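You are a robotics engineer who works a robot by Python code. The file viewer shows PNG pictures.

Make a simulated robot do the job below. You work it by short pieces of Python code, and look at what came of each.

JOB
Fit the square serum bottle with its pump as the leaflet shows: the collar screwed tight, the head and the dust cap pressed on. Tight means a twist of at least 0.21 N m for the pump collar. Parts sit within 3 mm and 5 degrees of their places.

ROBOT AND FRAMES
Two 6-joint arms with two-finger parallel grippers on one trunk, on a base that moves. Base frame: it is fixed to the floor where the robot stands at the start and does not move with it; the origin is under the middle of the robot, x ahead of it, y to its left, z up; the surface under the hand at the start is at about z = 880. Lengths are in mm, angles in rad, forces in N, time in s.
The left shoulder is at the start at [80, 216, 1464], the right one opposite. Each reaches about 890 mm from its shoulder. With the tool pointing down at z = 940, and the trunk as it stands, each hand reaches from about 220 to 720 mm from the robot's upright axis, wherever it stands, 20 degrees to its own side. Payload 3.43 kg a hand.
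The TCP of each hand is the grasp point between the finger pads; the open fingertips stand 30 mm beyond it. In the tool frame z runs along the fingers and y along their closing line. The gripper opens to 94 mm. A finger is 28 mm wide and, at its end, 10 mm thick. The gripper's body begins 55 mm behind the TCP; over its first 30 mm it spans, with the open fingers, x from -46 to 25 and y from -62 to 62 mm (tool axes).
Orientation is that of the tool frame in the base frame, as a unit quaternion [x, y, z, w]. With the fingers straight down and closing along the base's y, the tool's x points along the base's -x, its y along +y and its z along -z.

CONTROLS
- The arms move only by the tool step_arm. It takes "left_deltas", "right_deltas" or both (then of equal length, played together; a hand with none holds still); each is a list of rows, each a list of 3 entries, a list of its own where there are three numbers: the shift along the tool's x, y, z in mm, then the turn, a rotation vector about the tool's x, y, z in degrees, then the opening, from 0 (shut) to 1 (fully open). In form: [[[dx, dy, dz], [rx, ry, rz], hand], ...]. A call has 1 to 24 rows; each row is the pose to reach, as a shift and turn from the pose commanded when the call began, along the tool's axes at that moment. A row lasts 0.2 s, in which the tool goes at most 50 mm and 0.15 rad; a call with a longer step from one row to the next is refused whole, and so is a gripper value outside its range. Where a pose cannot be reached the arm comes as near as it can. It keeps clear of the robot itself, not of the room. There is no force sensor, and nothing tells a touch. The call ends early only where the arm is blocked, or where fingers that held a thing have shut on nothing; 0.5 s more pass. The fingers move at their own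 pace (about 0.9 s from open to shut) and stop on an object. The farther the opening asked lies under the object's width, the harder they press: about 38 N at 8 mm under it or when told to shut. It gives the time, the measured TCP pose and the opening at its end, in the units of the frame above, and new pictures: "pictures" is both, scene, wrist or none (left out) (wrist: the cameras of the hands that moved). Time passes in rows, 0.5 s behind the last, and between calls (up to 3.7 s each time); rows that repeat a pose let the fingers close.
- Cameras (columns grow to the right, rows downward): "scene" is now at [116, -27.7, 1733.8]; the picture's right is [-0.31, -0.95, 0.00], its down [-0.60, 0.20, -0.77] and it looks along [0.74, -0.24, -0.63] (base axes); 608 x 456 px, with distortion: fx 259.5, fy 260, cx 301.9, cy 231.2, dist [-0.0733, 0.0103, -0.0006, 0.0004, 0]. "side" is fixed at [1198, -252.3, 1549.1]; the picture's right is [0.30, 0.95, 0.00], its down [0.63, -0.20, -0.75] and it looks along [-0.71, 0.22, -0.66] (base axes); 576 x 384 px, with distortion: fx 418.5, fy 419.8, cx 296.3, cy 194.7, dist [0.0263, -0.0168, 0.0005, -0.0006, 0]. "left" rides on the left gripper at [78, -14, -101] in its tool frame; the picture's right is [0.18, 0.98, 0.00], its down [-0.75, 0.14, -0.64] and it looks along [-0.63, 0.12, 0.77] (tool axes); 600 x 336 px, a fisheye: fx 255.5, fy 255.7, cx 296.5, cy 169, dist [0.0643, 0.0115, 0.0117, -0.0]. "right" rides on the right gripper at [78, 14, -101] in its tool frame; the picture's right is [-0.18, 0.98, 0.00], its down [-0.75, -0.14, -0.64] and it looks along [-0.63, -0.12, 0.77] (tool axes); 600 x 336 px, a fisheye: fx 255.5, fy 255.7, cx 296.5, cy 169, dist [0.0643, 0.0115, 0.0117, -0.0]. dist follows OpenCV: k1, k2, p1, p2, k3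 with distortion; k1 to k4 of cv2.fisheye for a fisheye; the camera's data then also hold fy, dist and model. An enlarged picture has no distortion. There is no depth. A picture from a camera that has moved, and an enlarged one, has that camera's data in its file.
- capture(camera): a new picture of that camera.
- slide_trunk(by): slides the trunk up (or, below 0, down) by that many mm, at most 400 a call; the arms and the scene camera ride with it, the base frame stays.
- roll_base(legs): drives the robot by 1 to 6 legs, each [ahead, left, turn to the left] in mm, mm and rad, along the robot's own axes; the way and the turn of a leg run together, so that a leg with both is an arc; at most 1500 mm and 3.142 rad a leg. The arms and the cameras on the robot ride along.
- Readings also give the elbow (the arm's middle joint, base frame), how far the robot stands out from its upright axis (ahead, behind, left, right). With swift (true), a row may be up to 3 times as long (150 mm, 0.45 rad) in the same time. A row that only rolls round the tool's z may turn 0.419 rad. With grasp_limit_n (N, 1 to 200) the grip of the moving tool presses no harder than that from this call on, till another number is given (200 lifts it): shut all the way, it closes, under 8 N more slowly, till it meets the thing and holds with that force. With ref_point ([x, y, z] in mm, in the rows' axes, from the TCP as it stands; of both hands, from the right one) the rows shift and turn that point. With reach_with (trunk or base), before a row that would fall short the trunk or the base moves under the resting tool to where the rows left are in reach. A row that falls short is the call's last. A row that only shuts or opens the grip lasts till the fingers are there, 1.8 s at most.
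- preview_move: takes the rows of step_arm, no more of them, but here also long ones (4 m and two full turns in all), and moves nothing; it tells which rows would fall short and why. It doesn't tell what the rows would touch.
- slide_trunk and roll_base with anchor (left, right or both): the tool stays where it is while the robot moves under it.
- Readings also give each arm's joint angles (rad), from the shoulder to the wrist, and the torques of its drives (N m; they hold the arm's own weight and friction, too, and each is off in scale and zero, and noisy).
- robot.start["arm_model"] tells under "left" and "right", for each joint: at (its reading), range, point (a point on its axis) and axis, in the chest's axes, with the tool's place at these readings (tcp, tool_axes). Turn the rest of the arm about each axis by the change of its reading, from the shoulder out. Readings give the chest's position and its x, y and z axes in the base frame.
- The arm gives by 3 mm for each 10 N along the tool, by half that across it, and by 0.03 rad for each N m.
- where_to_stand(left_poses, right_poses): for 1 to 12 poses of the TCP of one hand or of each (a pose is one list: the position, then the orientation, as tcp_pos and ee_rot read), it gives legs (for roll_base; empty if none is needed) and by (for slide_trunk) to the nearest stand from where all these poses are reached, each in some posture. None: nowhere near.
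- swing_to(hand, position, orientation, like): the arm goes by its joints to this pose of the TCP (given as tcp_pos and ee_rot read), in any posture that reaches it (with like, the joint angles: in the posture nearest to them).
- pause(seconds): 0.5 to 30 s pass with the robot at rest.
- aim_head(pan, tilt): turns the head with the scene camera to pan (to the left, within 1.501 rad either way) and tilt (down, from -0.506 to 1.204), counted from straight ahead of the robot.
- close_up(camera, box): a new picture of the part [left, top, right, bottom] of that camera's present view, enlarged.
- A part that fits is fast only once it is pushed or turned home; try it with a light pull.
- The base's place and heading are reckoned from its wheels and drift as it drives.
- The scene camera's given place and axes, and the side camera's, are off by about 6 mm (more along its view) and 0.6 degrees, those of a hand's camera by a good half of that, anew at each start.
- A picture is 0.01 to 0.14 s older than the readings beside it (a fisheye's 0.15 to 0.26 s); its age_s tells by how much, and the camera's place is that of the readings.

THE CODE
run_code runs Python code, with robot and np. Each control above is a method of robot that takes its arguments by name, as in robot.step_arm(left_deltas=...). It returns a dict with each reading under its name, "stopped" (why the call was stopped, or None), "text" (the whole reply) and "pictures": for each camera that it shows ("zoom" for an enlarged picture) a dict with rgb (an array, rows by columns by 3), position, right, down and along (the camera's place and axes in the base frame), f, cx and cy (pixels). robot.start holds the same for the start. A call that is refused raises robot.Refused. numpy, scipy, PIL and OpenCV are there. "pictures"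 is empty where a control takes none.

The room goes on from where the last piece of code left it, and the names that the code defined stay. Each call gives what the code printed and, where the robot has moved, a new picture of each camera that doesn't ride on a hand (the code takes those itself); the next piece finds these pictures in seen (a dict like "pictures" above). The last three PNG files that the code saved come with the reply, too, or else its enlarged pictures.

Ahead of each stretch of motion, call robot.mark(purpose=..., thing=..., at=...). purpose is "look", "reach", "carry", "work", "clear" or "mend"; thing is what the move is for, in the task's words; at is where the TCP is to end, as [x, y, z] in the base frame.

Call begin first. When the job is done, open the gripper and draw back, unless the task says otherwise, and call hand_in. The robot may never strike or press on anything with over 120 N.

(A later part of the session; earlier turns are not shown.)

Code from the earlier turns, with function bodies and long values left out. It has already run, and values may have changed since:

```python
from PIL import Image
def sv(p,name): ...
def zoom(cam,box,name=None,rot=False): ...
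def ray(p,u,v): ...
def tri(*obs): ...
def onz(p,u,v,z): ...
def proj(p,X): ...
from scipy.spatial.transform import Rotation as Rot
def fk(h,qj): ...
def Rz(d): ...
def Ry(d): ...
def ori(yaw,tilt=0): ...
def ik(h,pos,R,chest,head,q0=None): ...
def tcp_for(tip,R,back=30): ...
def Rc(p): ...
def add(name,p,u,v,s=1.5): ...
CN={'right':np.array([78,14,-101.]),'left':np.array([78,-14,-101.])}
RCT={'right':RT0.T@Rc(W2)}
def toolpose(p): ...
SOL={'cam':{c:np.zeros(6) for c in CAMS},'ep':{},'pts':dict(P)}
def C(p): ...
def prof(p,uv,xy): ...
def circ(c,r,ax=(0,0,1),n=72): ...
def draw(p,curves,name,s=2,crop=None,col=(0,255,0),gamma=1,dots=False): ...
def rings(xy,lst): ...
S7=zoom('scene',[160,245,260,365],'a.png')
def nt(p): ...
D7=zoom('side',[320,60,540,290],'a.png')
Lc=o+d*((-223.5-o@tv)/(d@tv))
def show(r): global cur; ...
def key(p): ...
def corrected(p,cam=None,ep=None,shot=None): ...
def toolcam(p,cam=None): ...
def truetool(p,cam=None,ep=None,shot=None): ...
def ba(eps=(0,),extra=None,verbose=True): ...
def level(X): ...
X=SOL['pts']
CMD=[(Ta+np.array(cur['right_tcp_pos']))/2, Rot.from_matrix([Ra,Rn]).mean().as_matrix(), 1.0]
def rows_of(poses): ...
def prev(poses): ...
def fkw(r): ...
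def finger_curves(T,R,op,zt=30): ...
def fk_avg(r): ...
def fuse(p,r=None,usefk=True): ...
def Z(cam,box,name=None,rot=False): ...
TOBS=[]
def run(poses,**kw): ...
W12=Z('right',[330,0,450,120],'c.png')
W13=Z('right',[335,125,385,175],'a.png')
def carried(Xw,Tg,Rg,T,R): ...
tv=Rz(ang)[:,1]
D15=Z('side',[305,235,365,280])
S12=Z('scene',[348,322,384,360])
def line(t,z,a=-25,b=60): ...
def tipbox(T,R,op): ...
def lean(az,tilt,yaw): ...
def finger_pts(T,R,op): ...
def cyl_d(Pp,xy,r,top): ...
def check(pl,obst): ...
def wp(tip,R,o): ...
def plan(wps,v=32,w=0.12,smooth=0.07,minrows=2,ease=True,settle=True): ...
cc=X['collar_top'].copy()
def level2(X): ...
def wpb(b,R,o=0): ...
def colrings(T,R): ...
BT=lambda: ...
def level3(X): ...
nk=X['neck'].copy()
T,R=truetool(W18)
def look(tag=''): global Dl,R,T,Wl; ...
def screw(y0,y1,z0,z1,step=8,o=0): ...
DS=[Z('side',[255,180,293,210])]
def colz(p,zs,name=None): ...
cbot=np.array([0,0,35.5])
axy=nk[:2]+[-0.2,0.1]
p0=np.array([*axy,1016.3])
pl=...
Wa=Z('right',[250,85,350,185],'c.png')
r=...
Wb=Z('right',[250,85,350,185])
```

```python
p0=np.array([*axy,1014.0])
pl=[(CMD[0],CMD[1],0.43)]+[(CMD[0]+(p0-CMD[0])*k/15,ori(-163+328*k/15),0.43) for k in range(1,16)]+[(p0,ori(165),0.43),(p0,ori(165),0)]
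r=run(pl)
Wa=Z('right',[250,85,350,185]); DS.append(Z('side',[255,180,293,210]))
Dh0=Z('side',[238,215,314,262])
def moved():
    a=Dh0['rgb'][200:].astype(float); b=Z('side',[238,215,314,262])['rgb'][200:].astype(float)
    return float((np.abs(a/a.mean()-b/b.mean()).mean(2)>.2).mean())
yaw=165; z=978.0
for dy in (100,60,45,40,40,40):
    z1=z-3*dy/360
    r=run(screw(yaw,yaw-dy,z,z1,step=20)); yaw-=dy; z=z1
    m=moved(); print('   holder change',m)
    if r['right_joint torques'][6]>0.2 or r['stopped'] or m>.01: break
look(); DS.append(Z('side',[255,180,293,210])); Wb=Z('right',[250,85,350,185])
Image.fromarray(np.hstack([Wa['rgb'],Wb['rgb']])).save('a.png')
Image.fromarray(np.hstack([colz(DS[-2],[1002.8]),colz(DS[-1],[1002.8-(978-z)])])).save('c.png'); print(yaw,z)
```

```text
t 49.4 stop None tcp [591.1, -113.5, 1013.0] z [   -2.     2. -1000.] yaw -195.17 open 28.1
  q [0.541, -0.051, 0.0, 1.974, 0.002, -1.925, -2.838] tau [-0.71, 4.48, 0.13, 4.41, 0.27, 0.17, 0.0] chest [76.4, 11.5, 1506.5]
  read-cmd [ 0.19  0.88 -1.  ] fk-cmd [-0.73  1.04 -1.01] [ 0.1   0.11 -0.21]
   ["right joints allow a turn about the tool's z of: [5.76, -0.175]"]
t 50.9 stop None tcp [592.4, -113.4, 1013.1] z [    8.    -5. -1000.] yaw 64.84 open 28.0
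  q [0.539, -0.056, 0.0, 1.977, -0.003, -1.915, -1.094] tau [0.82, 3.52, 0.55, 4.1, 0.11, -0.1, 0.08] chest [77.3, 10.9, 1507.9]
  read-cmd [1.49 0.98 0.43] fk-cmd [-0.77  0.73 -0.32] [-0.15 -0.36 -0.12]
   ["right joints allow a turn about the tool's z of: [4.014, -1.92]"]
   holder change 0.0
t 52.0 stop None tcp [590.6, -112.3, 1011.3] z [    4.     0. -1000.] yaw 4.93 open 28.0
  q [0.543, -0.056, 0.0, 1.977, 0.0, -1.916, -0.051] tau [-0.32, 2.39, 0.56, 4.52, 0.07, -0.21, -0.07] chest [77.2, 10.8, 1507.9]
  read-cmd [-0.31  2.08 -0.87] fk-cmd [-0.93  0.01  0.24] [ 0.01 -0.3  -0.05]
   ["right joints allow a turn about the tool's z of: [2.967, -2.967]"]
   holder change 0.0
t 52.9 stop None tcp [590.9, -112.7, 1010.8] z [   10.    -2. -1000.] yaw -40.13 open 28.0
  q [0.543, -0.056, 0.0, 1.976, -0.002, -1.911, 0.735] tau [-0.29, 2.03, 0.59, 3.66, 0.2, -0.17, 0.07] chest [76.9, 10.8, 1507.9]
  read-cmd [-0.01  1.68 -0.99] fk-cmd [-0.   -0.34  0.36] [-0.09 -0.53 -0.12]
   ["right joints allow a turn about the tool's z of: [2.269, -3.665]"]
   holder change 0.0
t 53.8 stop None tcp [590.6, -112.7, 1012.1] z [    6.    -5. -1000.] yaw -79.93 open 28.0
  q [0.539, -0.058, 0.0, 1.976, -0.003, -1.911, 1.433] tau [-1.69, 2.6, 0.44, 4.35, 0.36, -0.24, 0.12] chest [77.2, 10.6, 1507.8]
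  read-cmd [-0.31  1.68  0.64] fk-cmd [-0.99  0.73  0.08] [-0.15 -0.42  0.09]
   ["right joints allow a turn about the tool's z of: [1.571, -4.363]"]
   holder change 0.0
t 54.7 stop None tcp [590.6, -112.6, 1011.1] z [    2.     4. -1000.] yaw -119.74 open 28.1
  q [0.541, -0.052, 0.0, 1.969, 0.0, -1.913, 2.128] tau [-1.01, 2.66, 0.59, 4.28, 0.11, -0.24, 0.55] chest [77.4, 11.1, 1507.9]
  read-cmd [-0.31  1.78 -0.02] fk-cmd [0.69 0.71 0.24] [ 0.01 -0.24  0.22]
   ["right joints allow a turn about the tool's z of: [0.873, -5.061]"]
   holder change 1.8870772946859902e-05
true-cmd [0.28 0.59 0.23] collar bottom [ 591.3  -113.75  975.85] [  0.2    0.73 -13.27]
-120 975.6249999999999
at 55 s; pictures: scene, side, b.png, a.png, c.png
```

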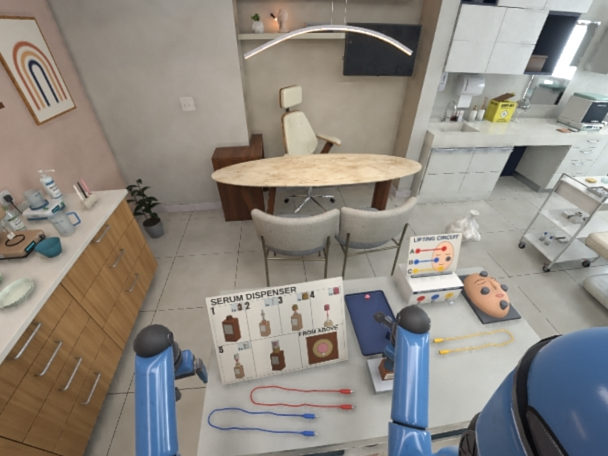

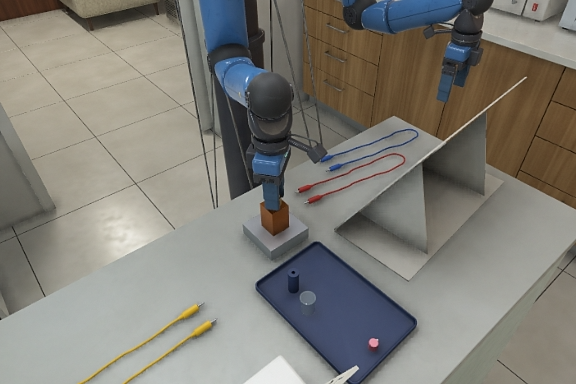

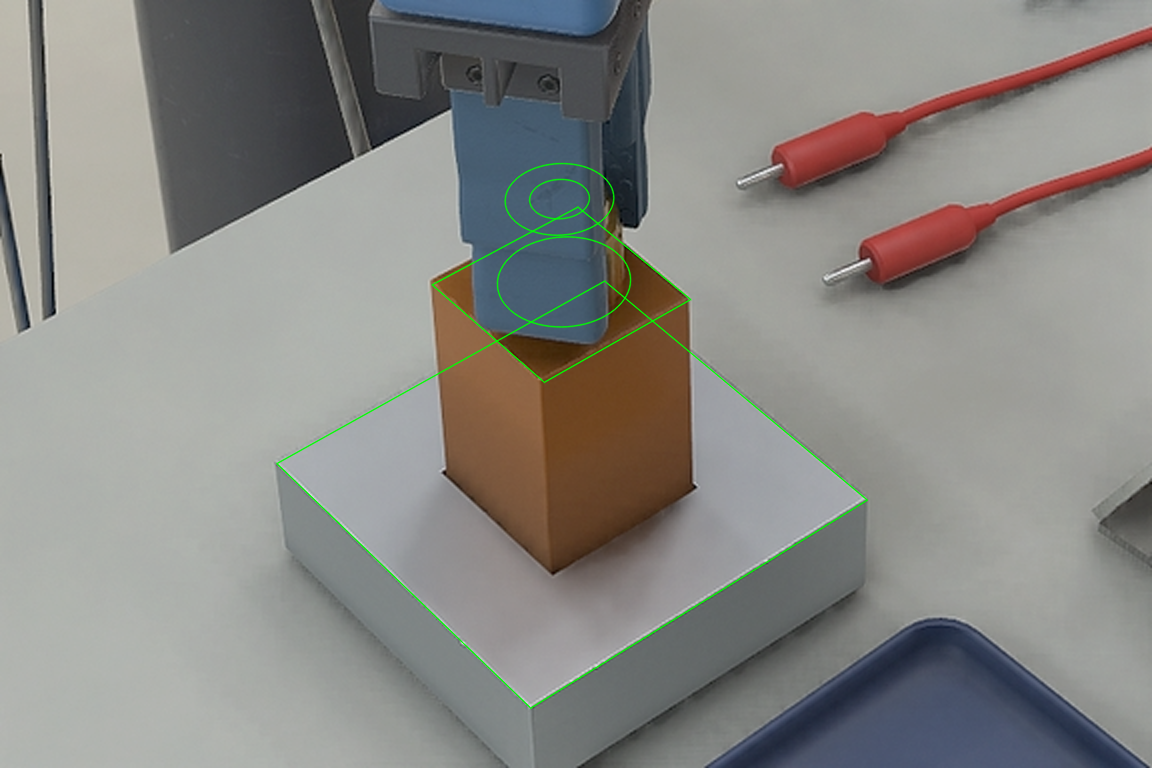

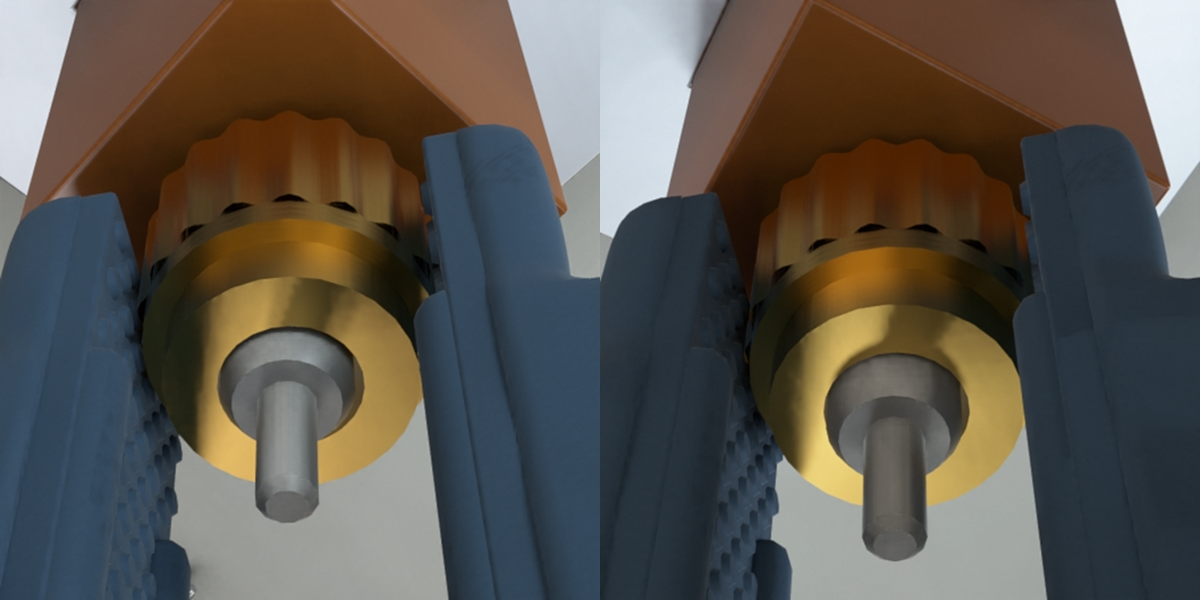

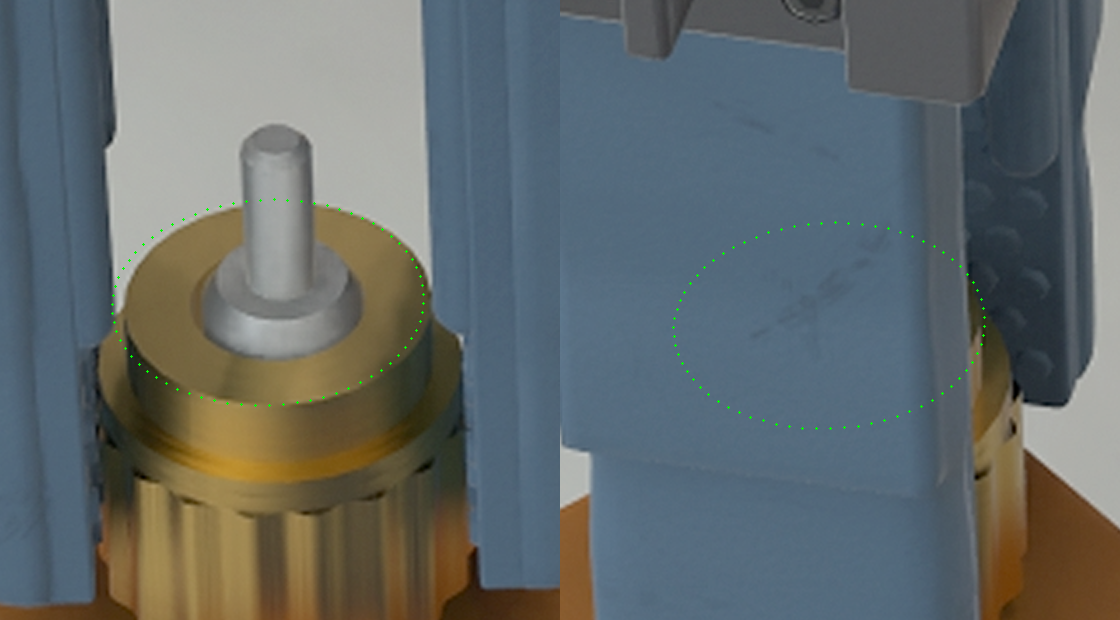

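```python
pl=screw(yaw,yaw-12,z,z,step=6); pl.append(pl[-1]); yaw-=12
r=run(pl); print(moved())
look(); Wc=Z('right',[250,85,350,185])
Image.fromarray(np.hstack([Wb['rgb'],Wc['rgb']])).save('a.png')
Dq=Z('side',[250,180,298,218]); draw(Dq,finger_curves(T,R,30.3)+tipbox(T,R,30.3)+BT(),'b.png',gamma=.7)
Sq=Z('scene',[374,344,410,378],'c.png')
```

```text
t 56.0 stop None tcp [591.2, -113.9, 1011.2] z [    3.    -3. -1000.] yaw -131.95 open 28.6
  q [0.541, -0.052, 0.0, 1.969, -0.002, -1.913, 2.34] tau [-0.88, 5.01, 0.26, 4.91, 0.19, 0.06, 0.16] chest [77.1, 10.5, 1507.8]
  read-cmd [0.29 0.48 0.08] fk-cmd [0.72 0.3  0.28] [-0.1  -0.24  0.03]
   ["right joints allow a turn about the tool's z of: [0.524, -5.236]"]
9.435386473429951e-06
true-cmd [0.58 0.01 0.14] collar bottom [ 591.61 -114.44  975.77] [  0.51   0.04 -13.35]
at 56 s; pictures: scene, side, a.png, b.png, c.png
```

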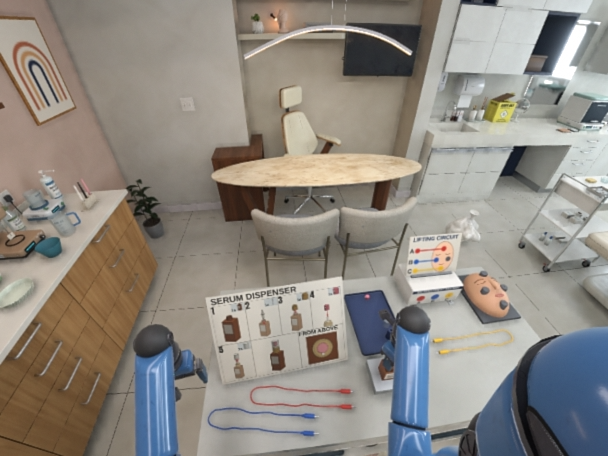

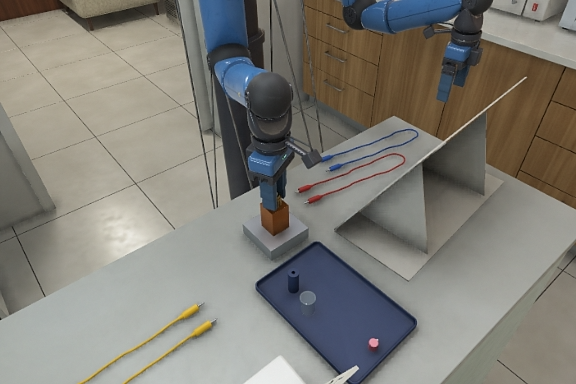

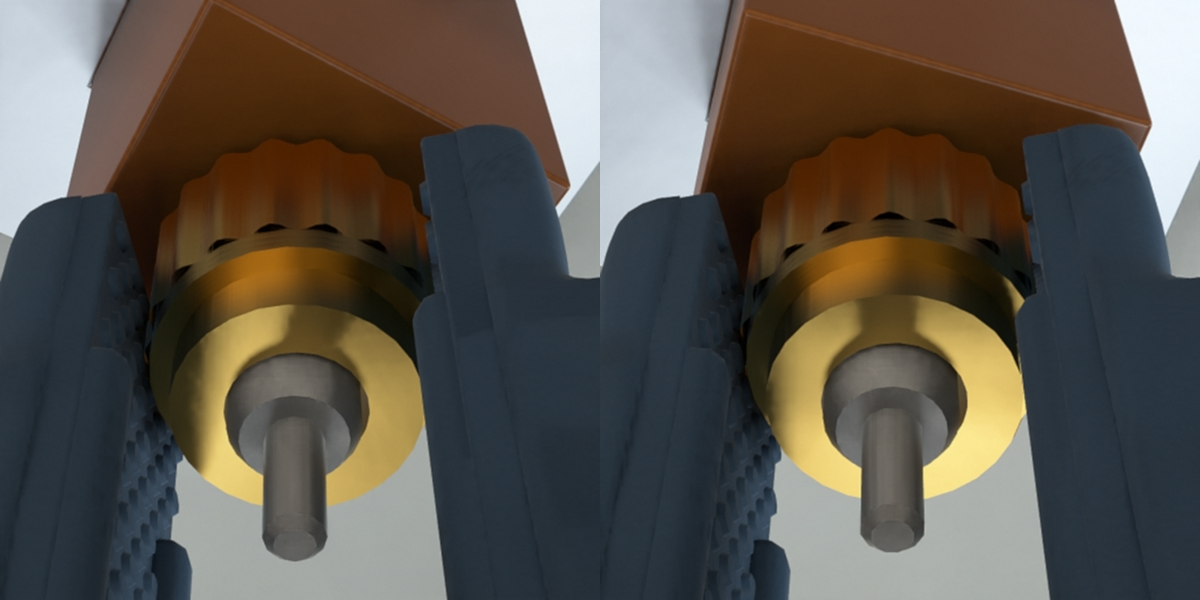

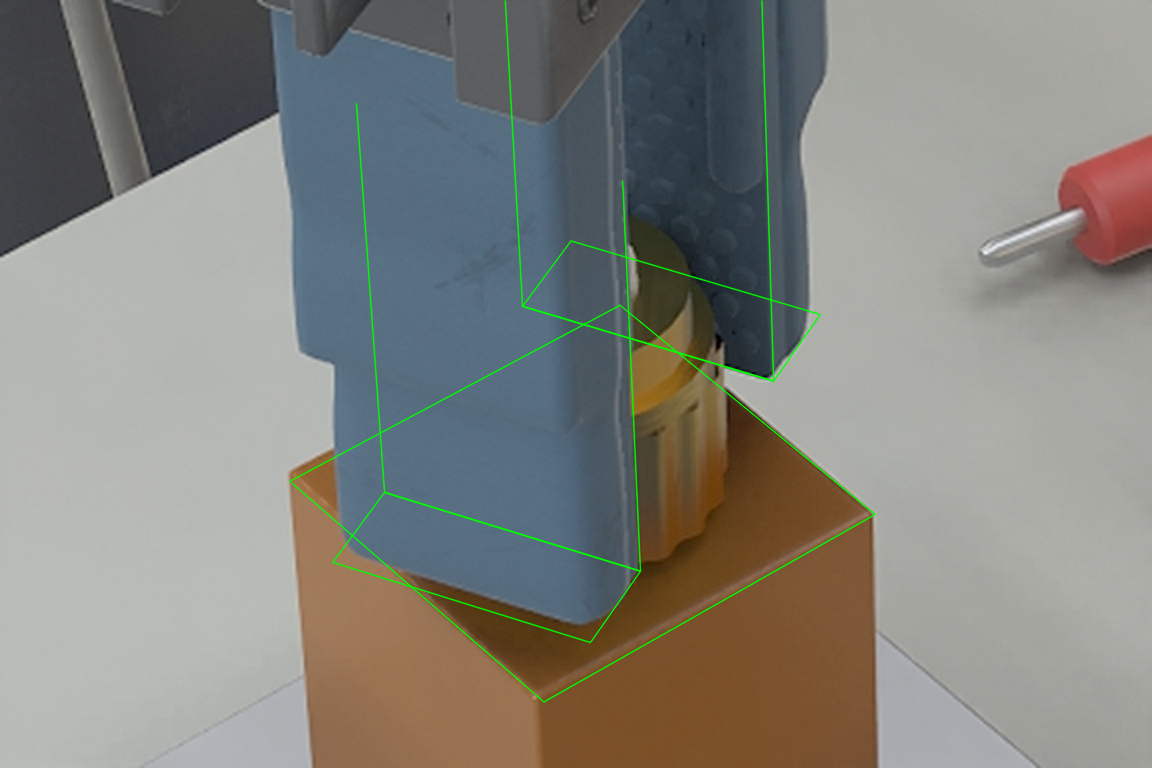

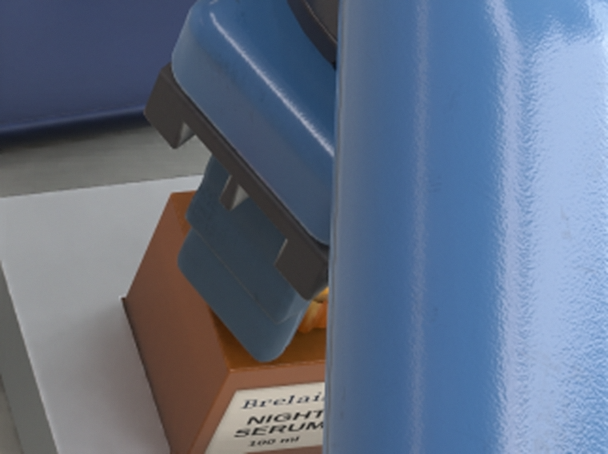

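```python
D21=Z('side',[358,332,390,358],'a.png'); S15=Z('scene',[356,287,380,305],'b.png')
D22=Z('side',[288,285,328,320]); S16=Z('scene',[374,310,402,338])
Image.fromarray(np.vstack([D22['rgb'],S16['rgb'][:,:576]])).save('c.png')
```

```text
at 56 s; pictures: a.png, b.png, c.png
```

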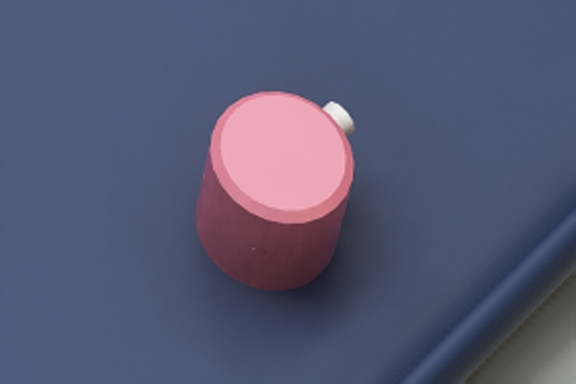

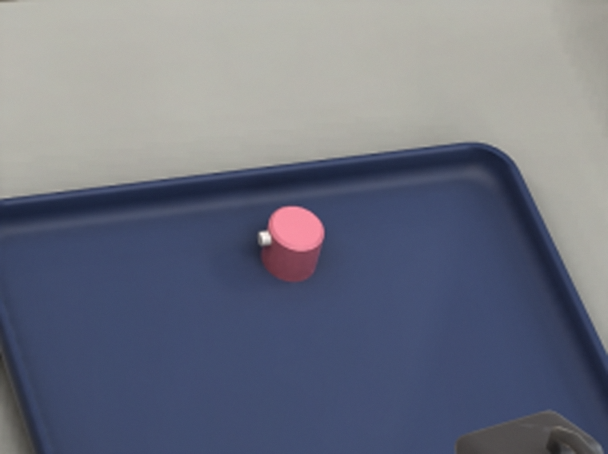

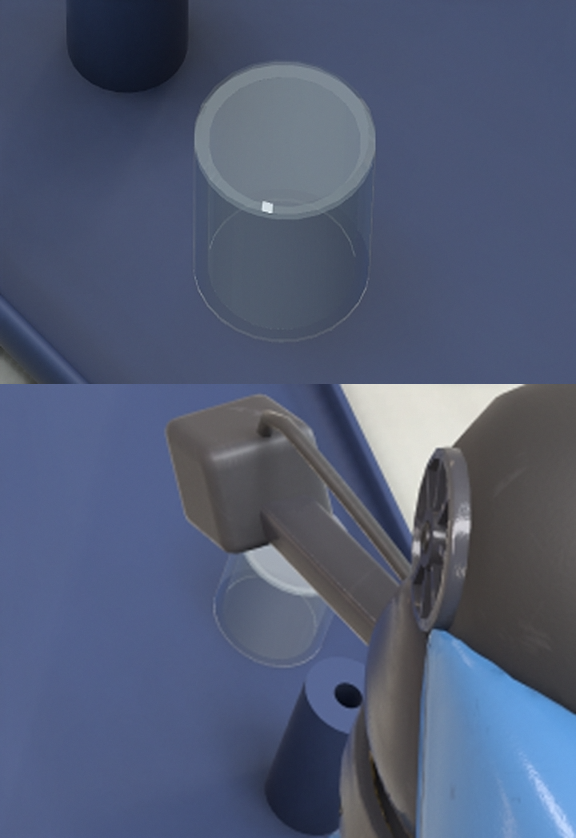

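```python
hd,e=tri((C(D21),283,153),(C(S15),297,227)); print('head',hd,e, onz(C(D21),283,153,X['head_top'][2]))
hd=onz(C(D21),283,153,X['head_top'][2])
cp=onz(C(D22),285,138.5,X['cap_top'][2]); print('cap',cp,cp-X['cap_top'],hd-X['head_top'])
h2=tri((C(D21),283,153),(C(S15),297,227))[0]
N,e=tri((C(S15),261.5,238.5),(C(D21),342,118.5)); d=N-h2; print(N,e,d,np.degrees(np.arctan2(d[1],d[0])))
for z_ in (884,888,892,894,896):
    print(z_,'side inner',[nt(onz(C(D21),*uv,z_)-hd)[:2] for uv in [(388,383),(575,200)]],'scene outer',[nt(onz(C(S15),*uv,z_)-h2)[:2] for uv in [(0,200),(300,163.5),(460,143)]],'scene inner foot',nt(onz(C(S15),400,183,z_)-h2)[:2])
for z_ in (884,888,892,894,896): print(z_,'wrist outer (old)',[nt(onz(C(W13),*uv,z_)-X['head_top'])[:2] for uv in [(152,441),(598,326)]])
for z_ in (880,884,888,892,894,896): print(z_,'left rim: side',nt(onz(C(D15),400,240,z_)-cc)[:2],'wrist',nt(onz(C(W12),472,150,z_)-cc)[:2],'scene outer',nt(onz(C(S12),195,222,z_)-cc)[:2],'scene inner',nt(onz(C(S12),212,222,z_)-cc)[:2])
```

```text
head [891.01 -28.68 899.44] [0.2, 0.2] [890.96 -28.9  899.44]
cap [ 787.08 -109.83  919.56] [ 0.13 -3.67 -0.  ] [-0.86 -2.14  0.  ]
[887.28 -19.13 895.36] [0.1, 0.1] [-3.73  9.54 -4.08] 111.34371082673827
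884 side inner [array([21.72, -3.99]), array([20.8 , 29.01])] scene outer [array([30.6 , 80.74]), array([ 33.85, -13.92]), array([ 35.99, -65.29])] scene inner foot [ 23.39 -41.98]
888 side inner [array([22.77, -5.95]), array([21.86, 26.85])] scene outer [array([27.69, 81.9 ]), array([ 30.92, -12.34]), array([ 33.05, -63.48])] scene inner foot [ 20.52 -40.27]
892 side inner [array([23.82, -7.91]), array([22.91, 24.7 ])] scene outer [array([24.77, 83.06]), array([ 27.99, -10.75]), array([ 30.11, -61.66])] scene inner foot [ 17.64 -38.56]
894 side inner [array([24.34, -8.89]), array([23.44, 23.62])] scene outer [array([23.32, 83.64]), array([26.53, -9.96]), array([ 28.65, -60.76])] scene inner foot [ 16.2  -37.71]
896 side inner [array([24.86, -9.87]), array([23.96, 22.54])] scene outer [array([21.86, 84.22]), array([25.07, -9.17]), array([ 27.18, -59.85])] scene inner foot [ 14.76 -36.85]
884 wrist outer (old) [array([ 43.51, -32.56]), array([42.25, 40.21])]
888 wrist outer (old) [array([ 36.46, -31.57]), array([35.23, 39.66])]
892 wrist outer (old) [array([ 29.42, -30.58]), array([28.22, 39.11])]
894 wrist outer (old) [array([ 25.9 , -30.09]), array([24.71, 38.84])]
896 wrist outer (old) [array([ 22.38, -29.59]), array([21.21, 38.57])]
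880 left rim: side [22.4  32.95] wrist [30.09 30.95] scene outer [ 3.02 23.64] scene inner [ 2.43 18.28]
884 left rim: side [24.5  30.38] wrist [27.19 29.26] scene outer [ 1.04 24.75] scene inner [ 0.46 19.42]
888 left rim: side [26.6  27.82] wrist [24.3  27.57] scene outer [-0.94 25.86] scene inner [-1.52 20.56]
892 left rim: side [28.71 25.25] wrist [21.4  25.88] scene outer [-2.92 26.97] scene inner [-3.5  21.69]
894 left rim: side [29.76 23.97] wrist [19.96 25.04] scene outer [-3.9  27.53] scene inner [-4.48 22.26]
896 left rim: side [30.81 22.68] wrist [18.51 24.19] scene outer [-4.89 28.09] scene inner [-5.47 22.83]
at 56 s; pictures: none, as the robot has not moved
```

```python
S17=Z('scene',[320,268,375,365],'a.png')
print(proj(C(S17),Lc))
def hpose(yaw,tilt,z0,xs=6,dt=0):
    R=ori(yaw,tilt); return np.array([*hd[:2],z0])+dt*tv-R@[-xs,0,30],R
for yw,tl in [(-40,16),(-40,14),(-39,12)]:
    p,R=hpose(yw,tl,891)
    print(yw,tl,'cam',nt(p+R@CN['right']),'wrist',nt(p+R@[0,0,-205]),[(dz,)+tuple(np.round(np.r_[a[3],b],2)) for dz in(-80,-90,-100,-110) for a,b in [ik('right',p,R,np.array([77,11,1507+dz]),33.15,q0=[.4,.8,0,.8,0,-1.3,1])]])
D23=Z('side',[300,130,340,170],'b.png')
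Tc,Rcur=truetool(Wc); draw(D23,[circ(Tc+Rcur@CN['right'],r_,C(D23)['along']) for r_ in(1,20,30)],'b.png');
```

```text
[256.5  28.1]
-40 16 cam [ 772.31 -252.19  993.77] wrist [ 781.6  -299.67 1115.24] [(-80, np.float64(0.63), np.float64(0.0)), (-90, np.float64(0.69), np.float64(0.0)), (-100, np.float64(0.74), np.float64(0.0)), (-110, np.float64(0.79), np.float64(0.0))]
-40 14 cam [ 774.02 -255.42  997.79] wrist [ 785.28 -306.62 1117.57] [(-80, np.float64(0.58), np.float64(0.0)), (-90, np.float64(0.65), np.float64(0.0)), (-100, np.float64(0.71), np.float64(0.0)), (-110, np.float64(0.76), np.float64(0.0))]
-39 12 cam [ 774.   -259.47 1001.67] wrist [ 788.16 -314.1  1119.62] [(-80, np.float64(0.54), np.float64(0.0)), (-90, np.float64(0.61), np.float64(0.0)), (-100, np.float64(0.67), np.float64(0.0)), (-110, np.float64(0.72), np.float64(0.0))]
at 56 s; pictures: a.png, b.png
```

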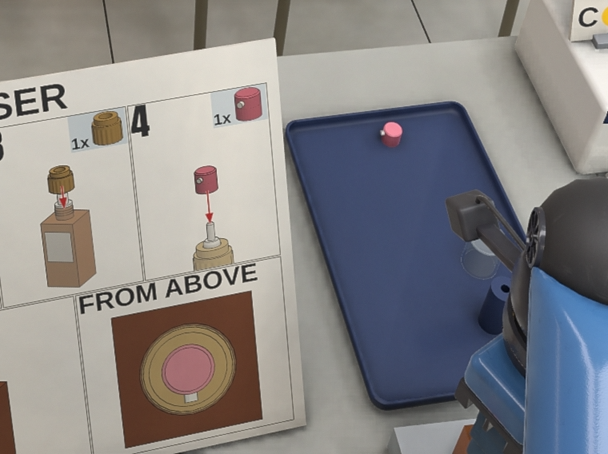

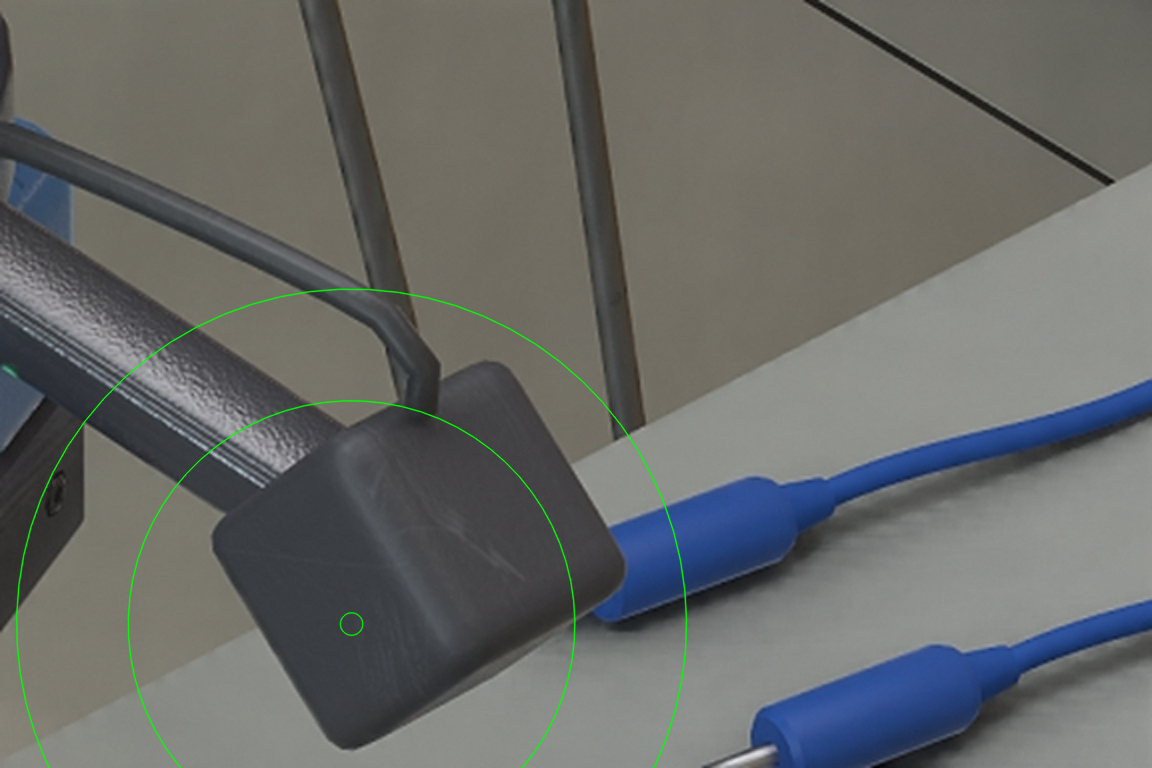

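```python
Lc,e=tri((C(S7),304,63),(C(S17),274,38)); print(nt(Lc),e,proj(C(D7),Lc))
Lb,e=tri((C(S7),448,336),(C(S17),306,425),(C(D7),146,284)); print(nt(Lb),e,nt(hd),nt(nk),nt(cp))
hous=CN['right']+np.array([[a,b,c] for a in(-13,13) for b in(-13,13) for c in(2,-24)])@RCT['right'].T
def leaf_d(Pp):
    Q=np.array([nt(p) for p in Pp]); a,b=nt(Lb),nt(Lc); u=np.linspace(0,1,60)[:,None]; E=a+u*(b-a)
    d=Q[:,None]-E[None]; d[...,1]=np.minimum(d[...,1],0); return np.linalg.norm(d,axis=2).min()
ph,Rh=hpose(-39,12,891)
print([round(leaf_d(hous@Rh.T+ph+[0,0,z_])) for z_ in range(0,140,15)])
T,R=truetool(Wc); CMD[0]=CMD[0]+[0.3,0.3,0.2]; CMD[2]=0.43
tip0=CMD[0]+30*CMD[1][:,2]
hover=ph+[0,0,112]
pl=plan([wp(tip0+[1,0,26],lean(0,2.5,-128),0.43),wp(tip0+[12,3,48],lean(0,7,-120),0.43),wp([720,-85,1030],lean(-15,10,-85),0.36),(hover,Rh,0.27)],v=28,w=0.125,smooth=.03,settle=False)
check(pl,[(nk,2.5,1019),(nk,15,1001),(nk,29,973)]); print([round(leaf_d(hous@R.T+p)) for p,R,o in pl]); prev(pl)
print(ik('right',hover,Rh,np.array([77,11,1507]),33.15,q0=[.4,.8,0,.8,0,-1.3,1]))
```

```text
[ 728.07 -208.27 1141.31] [0.5, 0.5] [283.21 177.48]
[ 575.37 -221.56  882.34] [1.2, 1.4, 0.5] [ 814.61 -362.01  899.44] [ 504.59 -328.48  989.12] [ 687.91 -397.91  919.56]
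[93, 87, 80, 73, 66, 59, 53, 47, 42, 39]
[ 591.69 -114.05  990.97] step 10 0.031 o 0.43 [18, 5, 17]
[ 594.59 -113.42 1010.05] step 19 0.078 o 0.43 [16, 9, 35]
[ 604.22 -110.97 1025.51] step 17 0.120 o 0.43 [9, 21, 48]
[ 623.45 -106.6  1029.38] step 20 0.119 o 0.42 [8, 24, 52]
[ 646.16 -101.56 1029.55] step 23 0.120 o 0.40 [22, 25, 52]
[ 668.96  -96.48 1029.68] step 23 0.120 o 0.39 [45, 40, 55]
[ 691.78  -91.37 1029.82] step 23 0.120 o 0.38 [69, 61, 67]
[ 714.8   -85.91 1029.63] step 23 0.120 o 0.36 [94, 85, 86]
[ 738.73  -78.2  1026.75] step 25 0.120 o 0.35 [117, 111, 107]
[ 763.22  -69.37 1022.57] step 27 0.120 o 0.34 [131, 133, 129]
[ 787.76  -60.54 1018.38] step 27 0.120 o 0.32 [148, 147, 152]
[ 812.35  -51.71 1014.21] step 27 0.120 o 0.31 [167, 165, 171]
[ 836.99  -42.88 1010.04] step 27 0.120 o 0.30 [189, 185, 188]
[ 861.67  -34.05 1005.89] step 27 0.120 o 0.28 [213, 208, 208]
[ 879.65  -27.62 1002.88] step 19 0.088 o 0.27 [232, 225, 224]
[ 886.4   -25.21 1001.75] step 7 0.033 o 0.27 [239, 232, 231]
[129, 139, 145, 134, 117, 101, 87, 74, 57, 40, 27, 23, 22, 31, 40, 45]
16 rows: every row is in reach
(array([ 0.36,  0.8 ,  0.  ,  0.73, -0.17, -1.4 ,  0.92]), np.float64(1.2230466756595705e-13))
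at 56 s; pictures: scene, side
```

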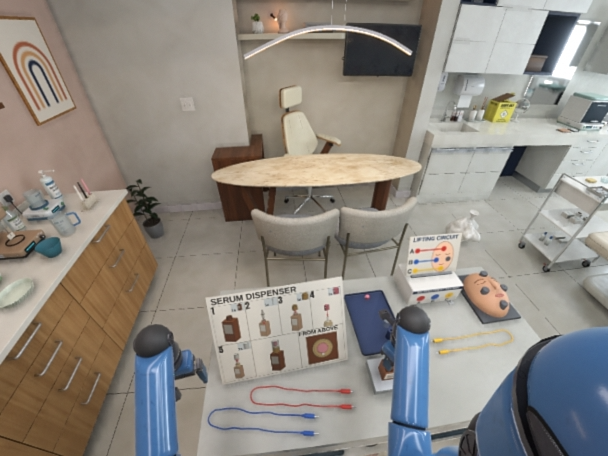

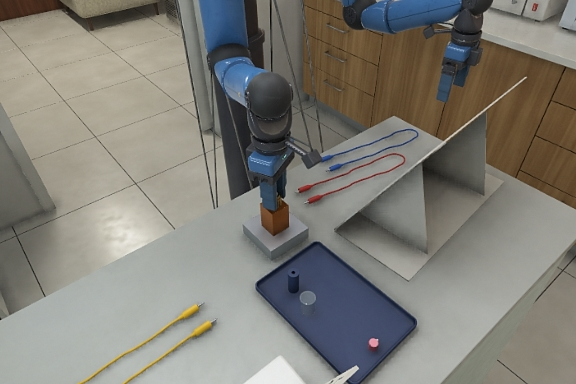

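```python
robot.mark(purpose='clear',thing='pump collar',at=[float(x) for x in CMD[0]])
r=run([(CMD[0],CMD[1],0.43)])
pl=plan([wp(tip0+[0,0,28],lean(0,3,-128),0.43),wp(tip0+[10,2,54],lean(0,8,-120),0.43),wp([725,-97,1030],lean(-15,10,-85),0.36),(hover,Rh,0.27)],v=28,w=0.125,smooth=.03,settle=False)
prev(pl)
robot.mark(purpose='reach',thing='pump head',at=[float(x) for x in ph])
if r['right_opening']>37:
    r=run(pl)
    r=show(robot.slide_trunk(by=-95)); CMD[0]=CMD[0]+[0,0,-95]
    W20=Z('right',[250,60,350,160]); D24=Z('side',[350,315,398,360]); D25=Z('side',[255,180,293,215],'c.png')
    T,R=truetool(W20); print(T-CMD[0])
    def headc(c,az,R=np.eye(3)):
        c=np.array(c); a=R@Rz(az)[:,0]; u=R[:,2]
        return [circ(c,7,u),circ(c-u,8,u),circ(c-16*u,8,u),circ(c-4*u+10.3*a,2,a)]
    cs=headc(hd,111.3)+finger_curves(T,R,cur['right_opening']+2.2)
    draw(W20,cs,'a.png',s=1.5,gamma=.8); draw(D24,cs,'b.png',gamma=.8)
```

```text
t 57.4 stop None tcp [590.8, -114.0, 1011.6] z [    3.    -3. -1000.] yaw -131.95 open 40.6
  q [0.543, -0.052, 0.0, 1.97, -0.002, -1.915, 2.339] tau [-0.03, 3.97, 0.11, 4.41, 0.21, 0.1, -0.07] chest [75.4, 11.4, 1507.6]
  read-cmd [-0.41  0.08  0.28] fk-cmd [ 0.1  -0.65  0.41] [-0.1  -0.19 -0.03]
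   ["right joints allow a turn about the tool's z of: [0.524, -5.236]"]
16 rows: every row is in reach
t 61.1 stop None tcp [881.2, -21.6, 1030.9] z [ 162. -131. -978.] yaw -38.87 open 26.7
  q [0.358, 0.796, 0.0, 0.738, -0.166, -1.407, 0.916] tau [-0.69, 13.98, 0.45, 4.61, -0.06, 0.2, -0.03] chest [75.4, 11.1, 1507.6]
  read-cmd [-0.35 -0.32 -0.2 ] fk-cmd [-1.05 -0.31 -0.05] [-0.04  0.11  0.09]
   ["right joints allow a turn about the tool's z of: [2.094, -3.84]"]
t 62.8 stop None tcp [882.2, -20.9, 937.1] z [ 160. -131. -978.] yaw -38.99 open 26.7
  q [0.358, 0.796, 0.0, 0.74, -0.166, -1.407, 0.916] tau [-0.78, 14.08, -0.07, 4.44, -0.08, 0.21, -0.01] chest [75.7, 11.5, 1412.0]
[-0.17  0.09  0.82]
at 63 s; pictures: scene, side, c.png, a.png, b.png
```

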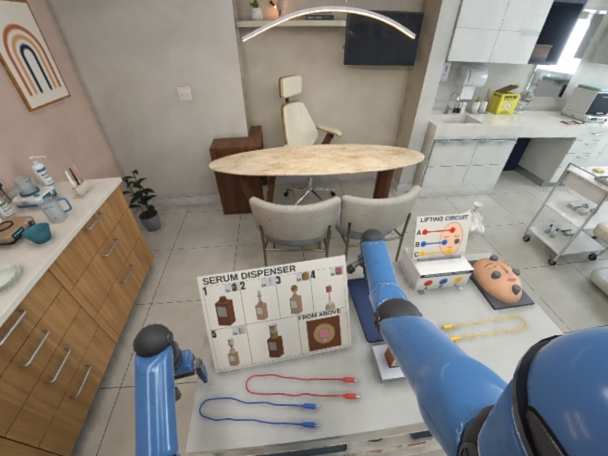

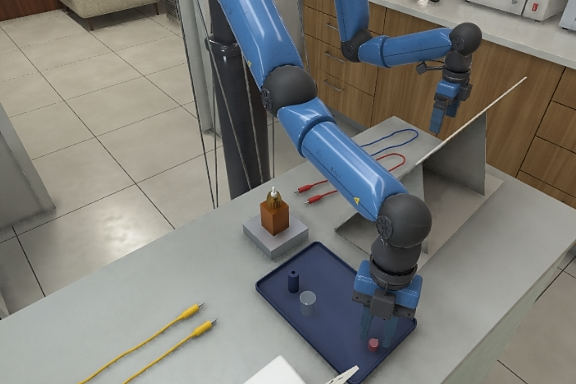

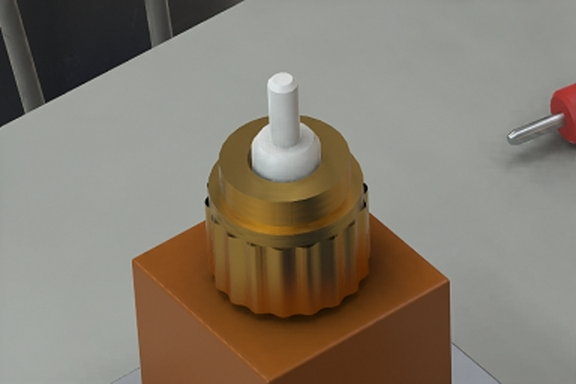

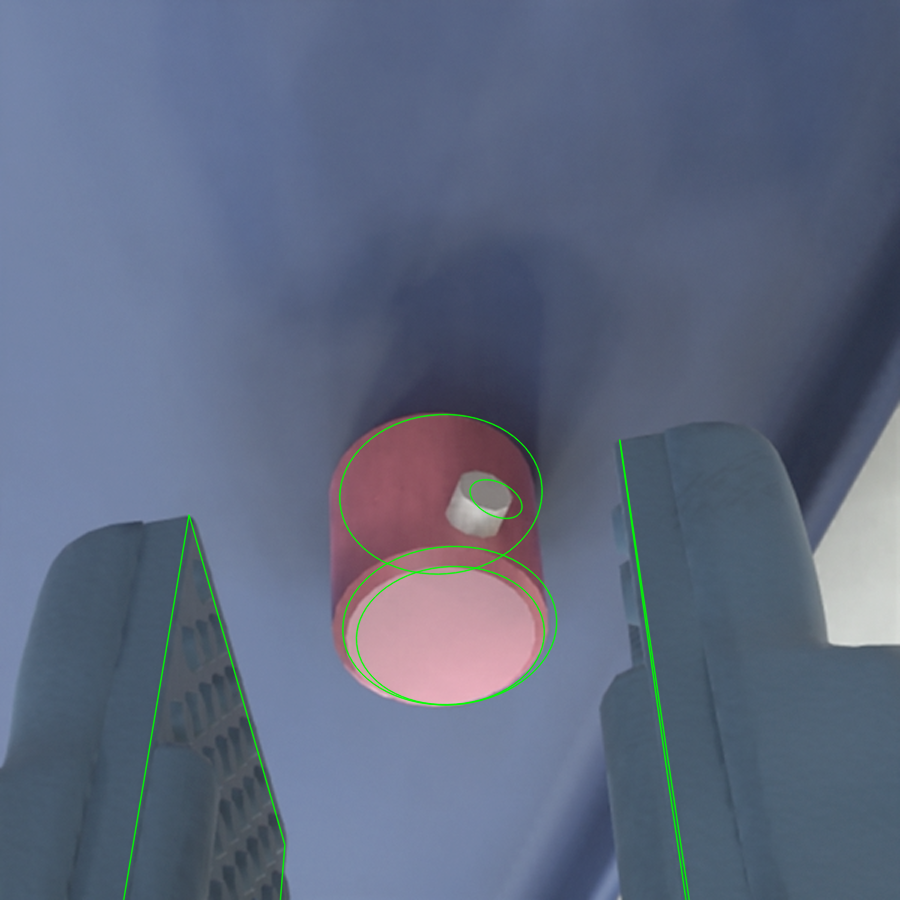

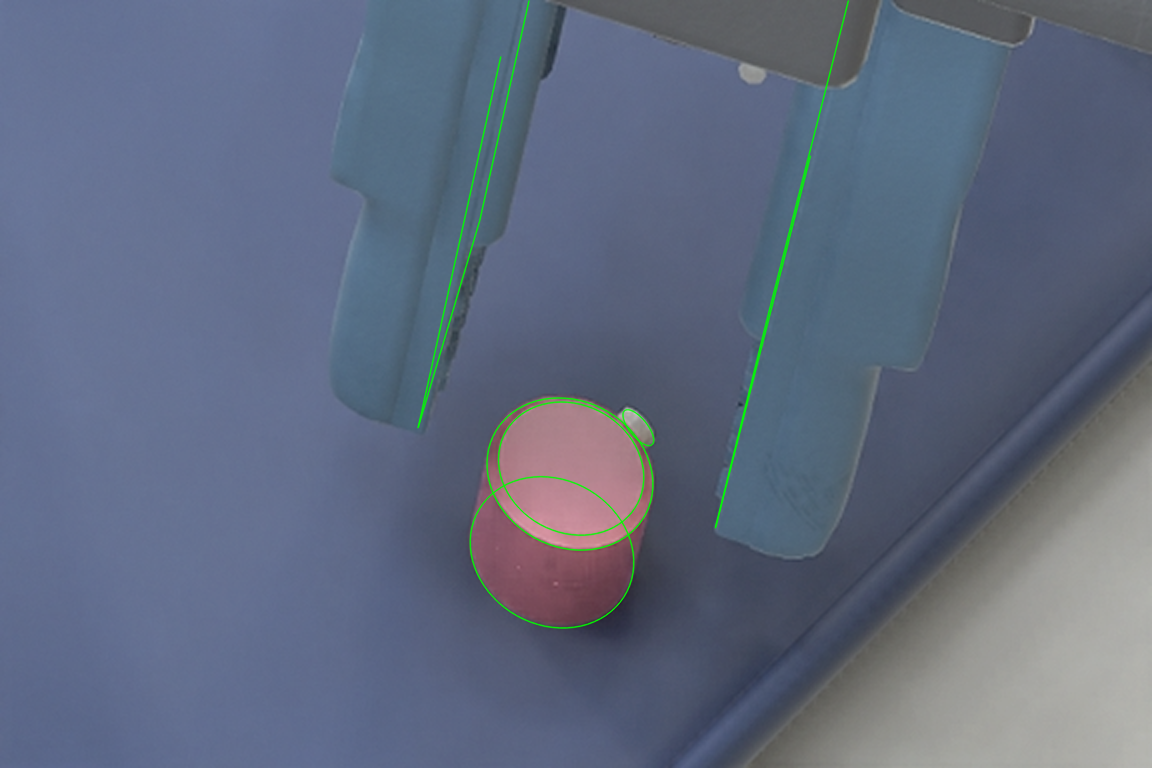

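```python
add('head2',W20,294,424); add('head2',D21,283,153); add('head2',S15,297,227); SOL['pts']['head2']=hd.copy()
hy=26.5/2+1.1
for p,uv,xt in [(D24,(213,215.5),(-14,-hy,29.8)),(D24,(358.5,266),(-14,hy,29.8))]: TOBS.append((xt,p,W20,*uv,2))
def level4(X): return np.r_[level3(X),(X['head2'][2]-X['head_top'][2])/.1]
ba(extra=level4,verbose=False); hd=X['head2'].copy(); print(hd,X['neck'])
T,R=truetool(W20); print(T-CMD[0],np.degrees(Rot.from_matrix(R@CMD[1].T).as_rotvec()))
N,e=tri((C(W20),324,328),(C(S15),261.5,238.5),(C(D21),342,118.5)); d=N-hd; print(d,e,np.degrees(np.arctan2(d[1],d[0])))
CMD[0]=T.copy()
ph,Rh=hpose(-39,12,891.2); ph=ph+Rh@[0,-0.2,0]
c0=CMD[0].copy(); o=20.5/94
pl=[(np.array([*ph[:2],c0[2]+(ph[2]-c0[2])*f]),Rh,o) for f in(.25,.65,.95,1,1)]
r=run(pl)
W21=Z('right',[255,85,345,175]); D26=Z('side',[350,315,398,360])
T,R=truetool(W21); print(T-CMD[0],'head in tool',R.T@(hd-T))
cs=headc(hd,111.3)+finger_curves(T,R,cur['right_opening']+2.2)
draw(W21,cs,'a.png',s=1.5,gamma=.8); draw(D26,cs,'b.png',gamma=.8);
```

```text
[890.66 -28.99 899.49] [ 591.09 -114.48  989.11]
[0.17 0.22 0.78] [-0.   -0.    0.04]
[-3.77  9.61 -4.24] [0.2, 0.2, 0.1] 111.42345053187738
t 63.8 stop None tcp [880.7, -21.0, 918.6] z [ 160. -131. -978.] yaw -38.99 open 20.5
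  q [0.36, 0.81, 0.0, 0.653, -0.168, -1.335, 0.927] tau [-0.49, 14.08, 0.69, 5.07, -0.03, 0.14, 0.02] chest [75.8, 11.6, 1412.0]
  read-cmd [-0.42  0.53 -0.7 ] fk-cmd [-1.19 -1.32 -1.58] [-0.    0.01  0.05]
   ["right joints allow a turn about the tool's z of: [2.094, -3.84]"]
[-0.66 -0.86 -0.91] head in tool [-7.89  1.28 20.99]
at 64 s; pictures: scene, side, a.png, b.png
```

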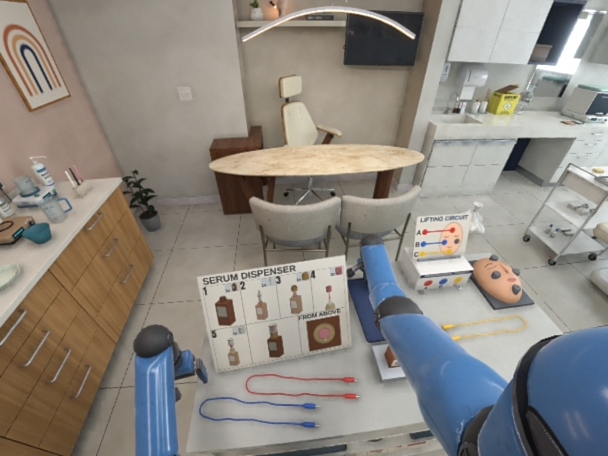

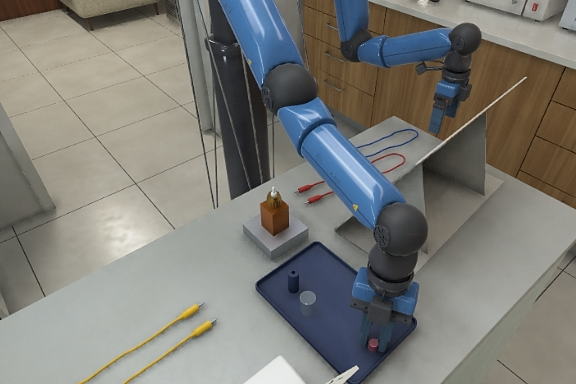

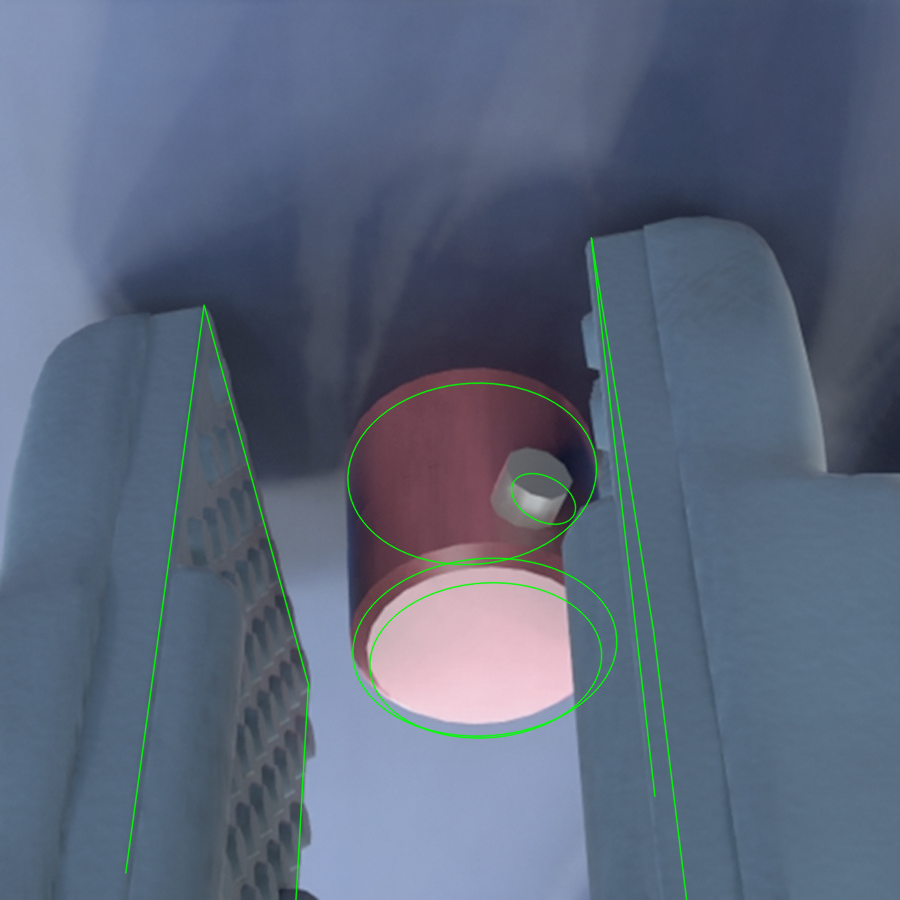

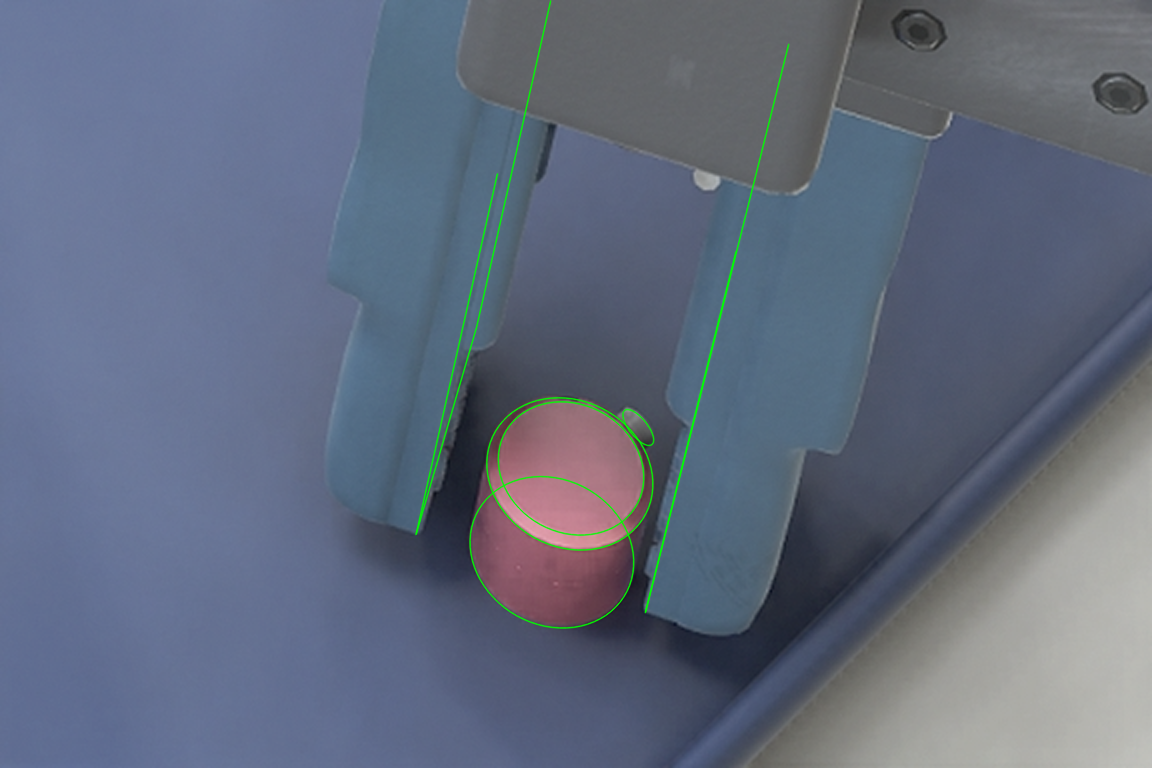

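```python
g=CMD[0]+Rh@[0,0.9,0]+[0,0,-0.2]
r=run([(g,Rh,o),(g,Rh,0)],grasp_limit_n=25)
W22=Z('right',[255,85,345,175]); D27=Z('side',[350,315,398,360])
T,R=truetool(W22); print(T-CMD[0],'head in tool',R.T@(hd-T))
cs=headc(hd,111.3)+finger_curves(T,R,cur['right_opening']+2.2)
draw(W22,cs,'a.png',s=1.5,gamma=.8); draw(D27,cs,'b.png',gamma=.8);
```

```text
t 64.7 stop None tcp [882.4, -21.9, 918.9] z [ 162. -131. -978.] yaw -38.98 open 14.8
  q [0.36, 0.813, 0.0, 0.649, -0.168, -1.335, 0.929] tau [-0.9, 14.18, 0.52, 4.5, 0.04, 0.17, -0.03] chest [75.7, 11.5, 1412.0]
  read-cmd [ 0.71 -1.07 -0.2 ] fk-cmd [-1.41 -1.91 -0.86] [ 0.    0.05 -0.06]
   ["right joints allow a turn about the tool's z of: [1.92, -3.84]"]
[-0.48 -1.37 -0.24] head in tool [-7.33  0.67 21.36]
at 65 s; pictures: scene, side, a.png, b.png
```

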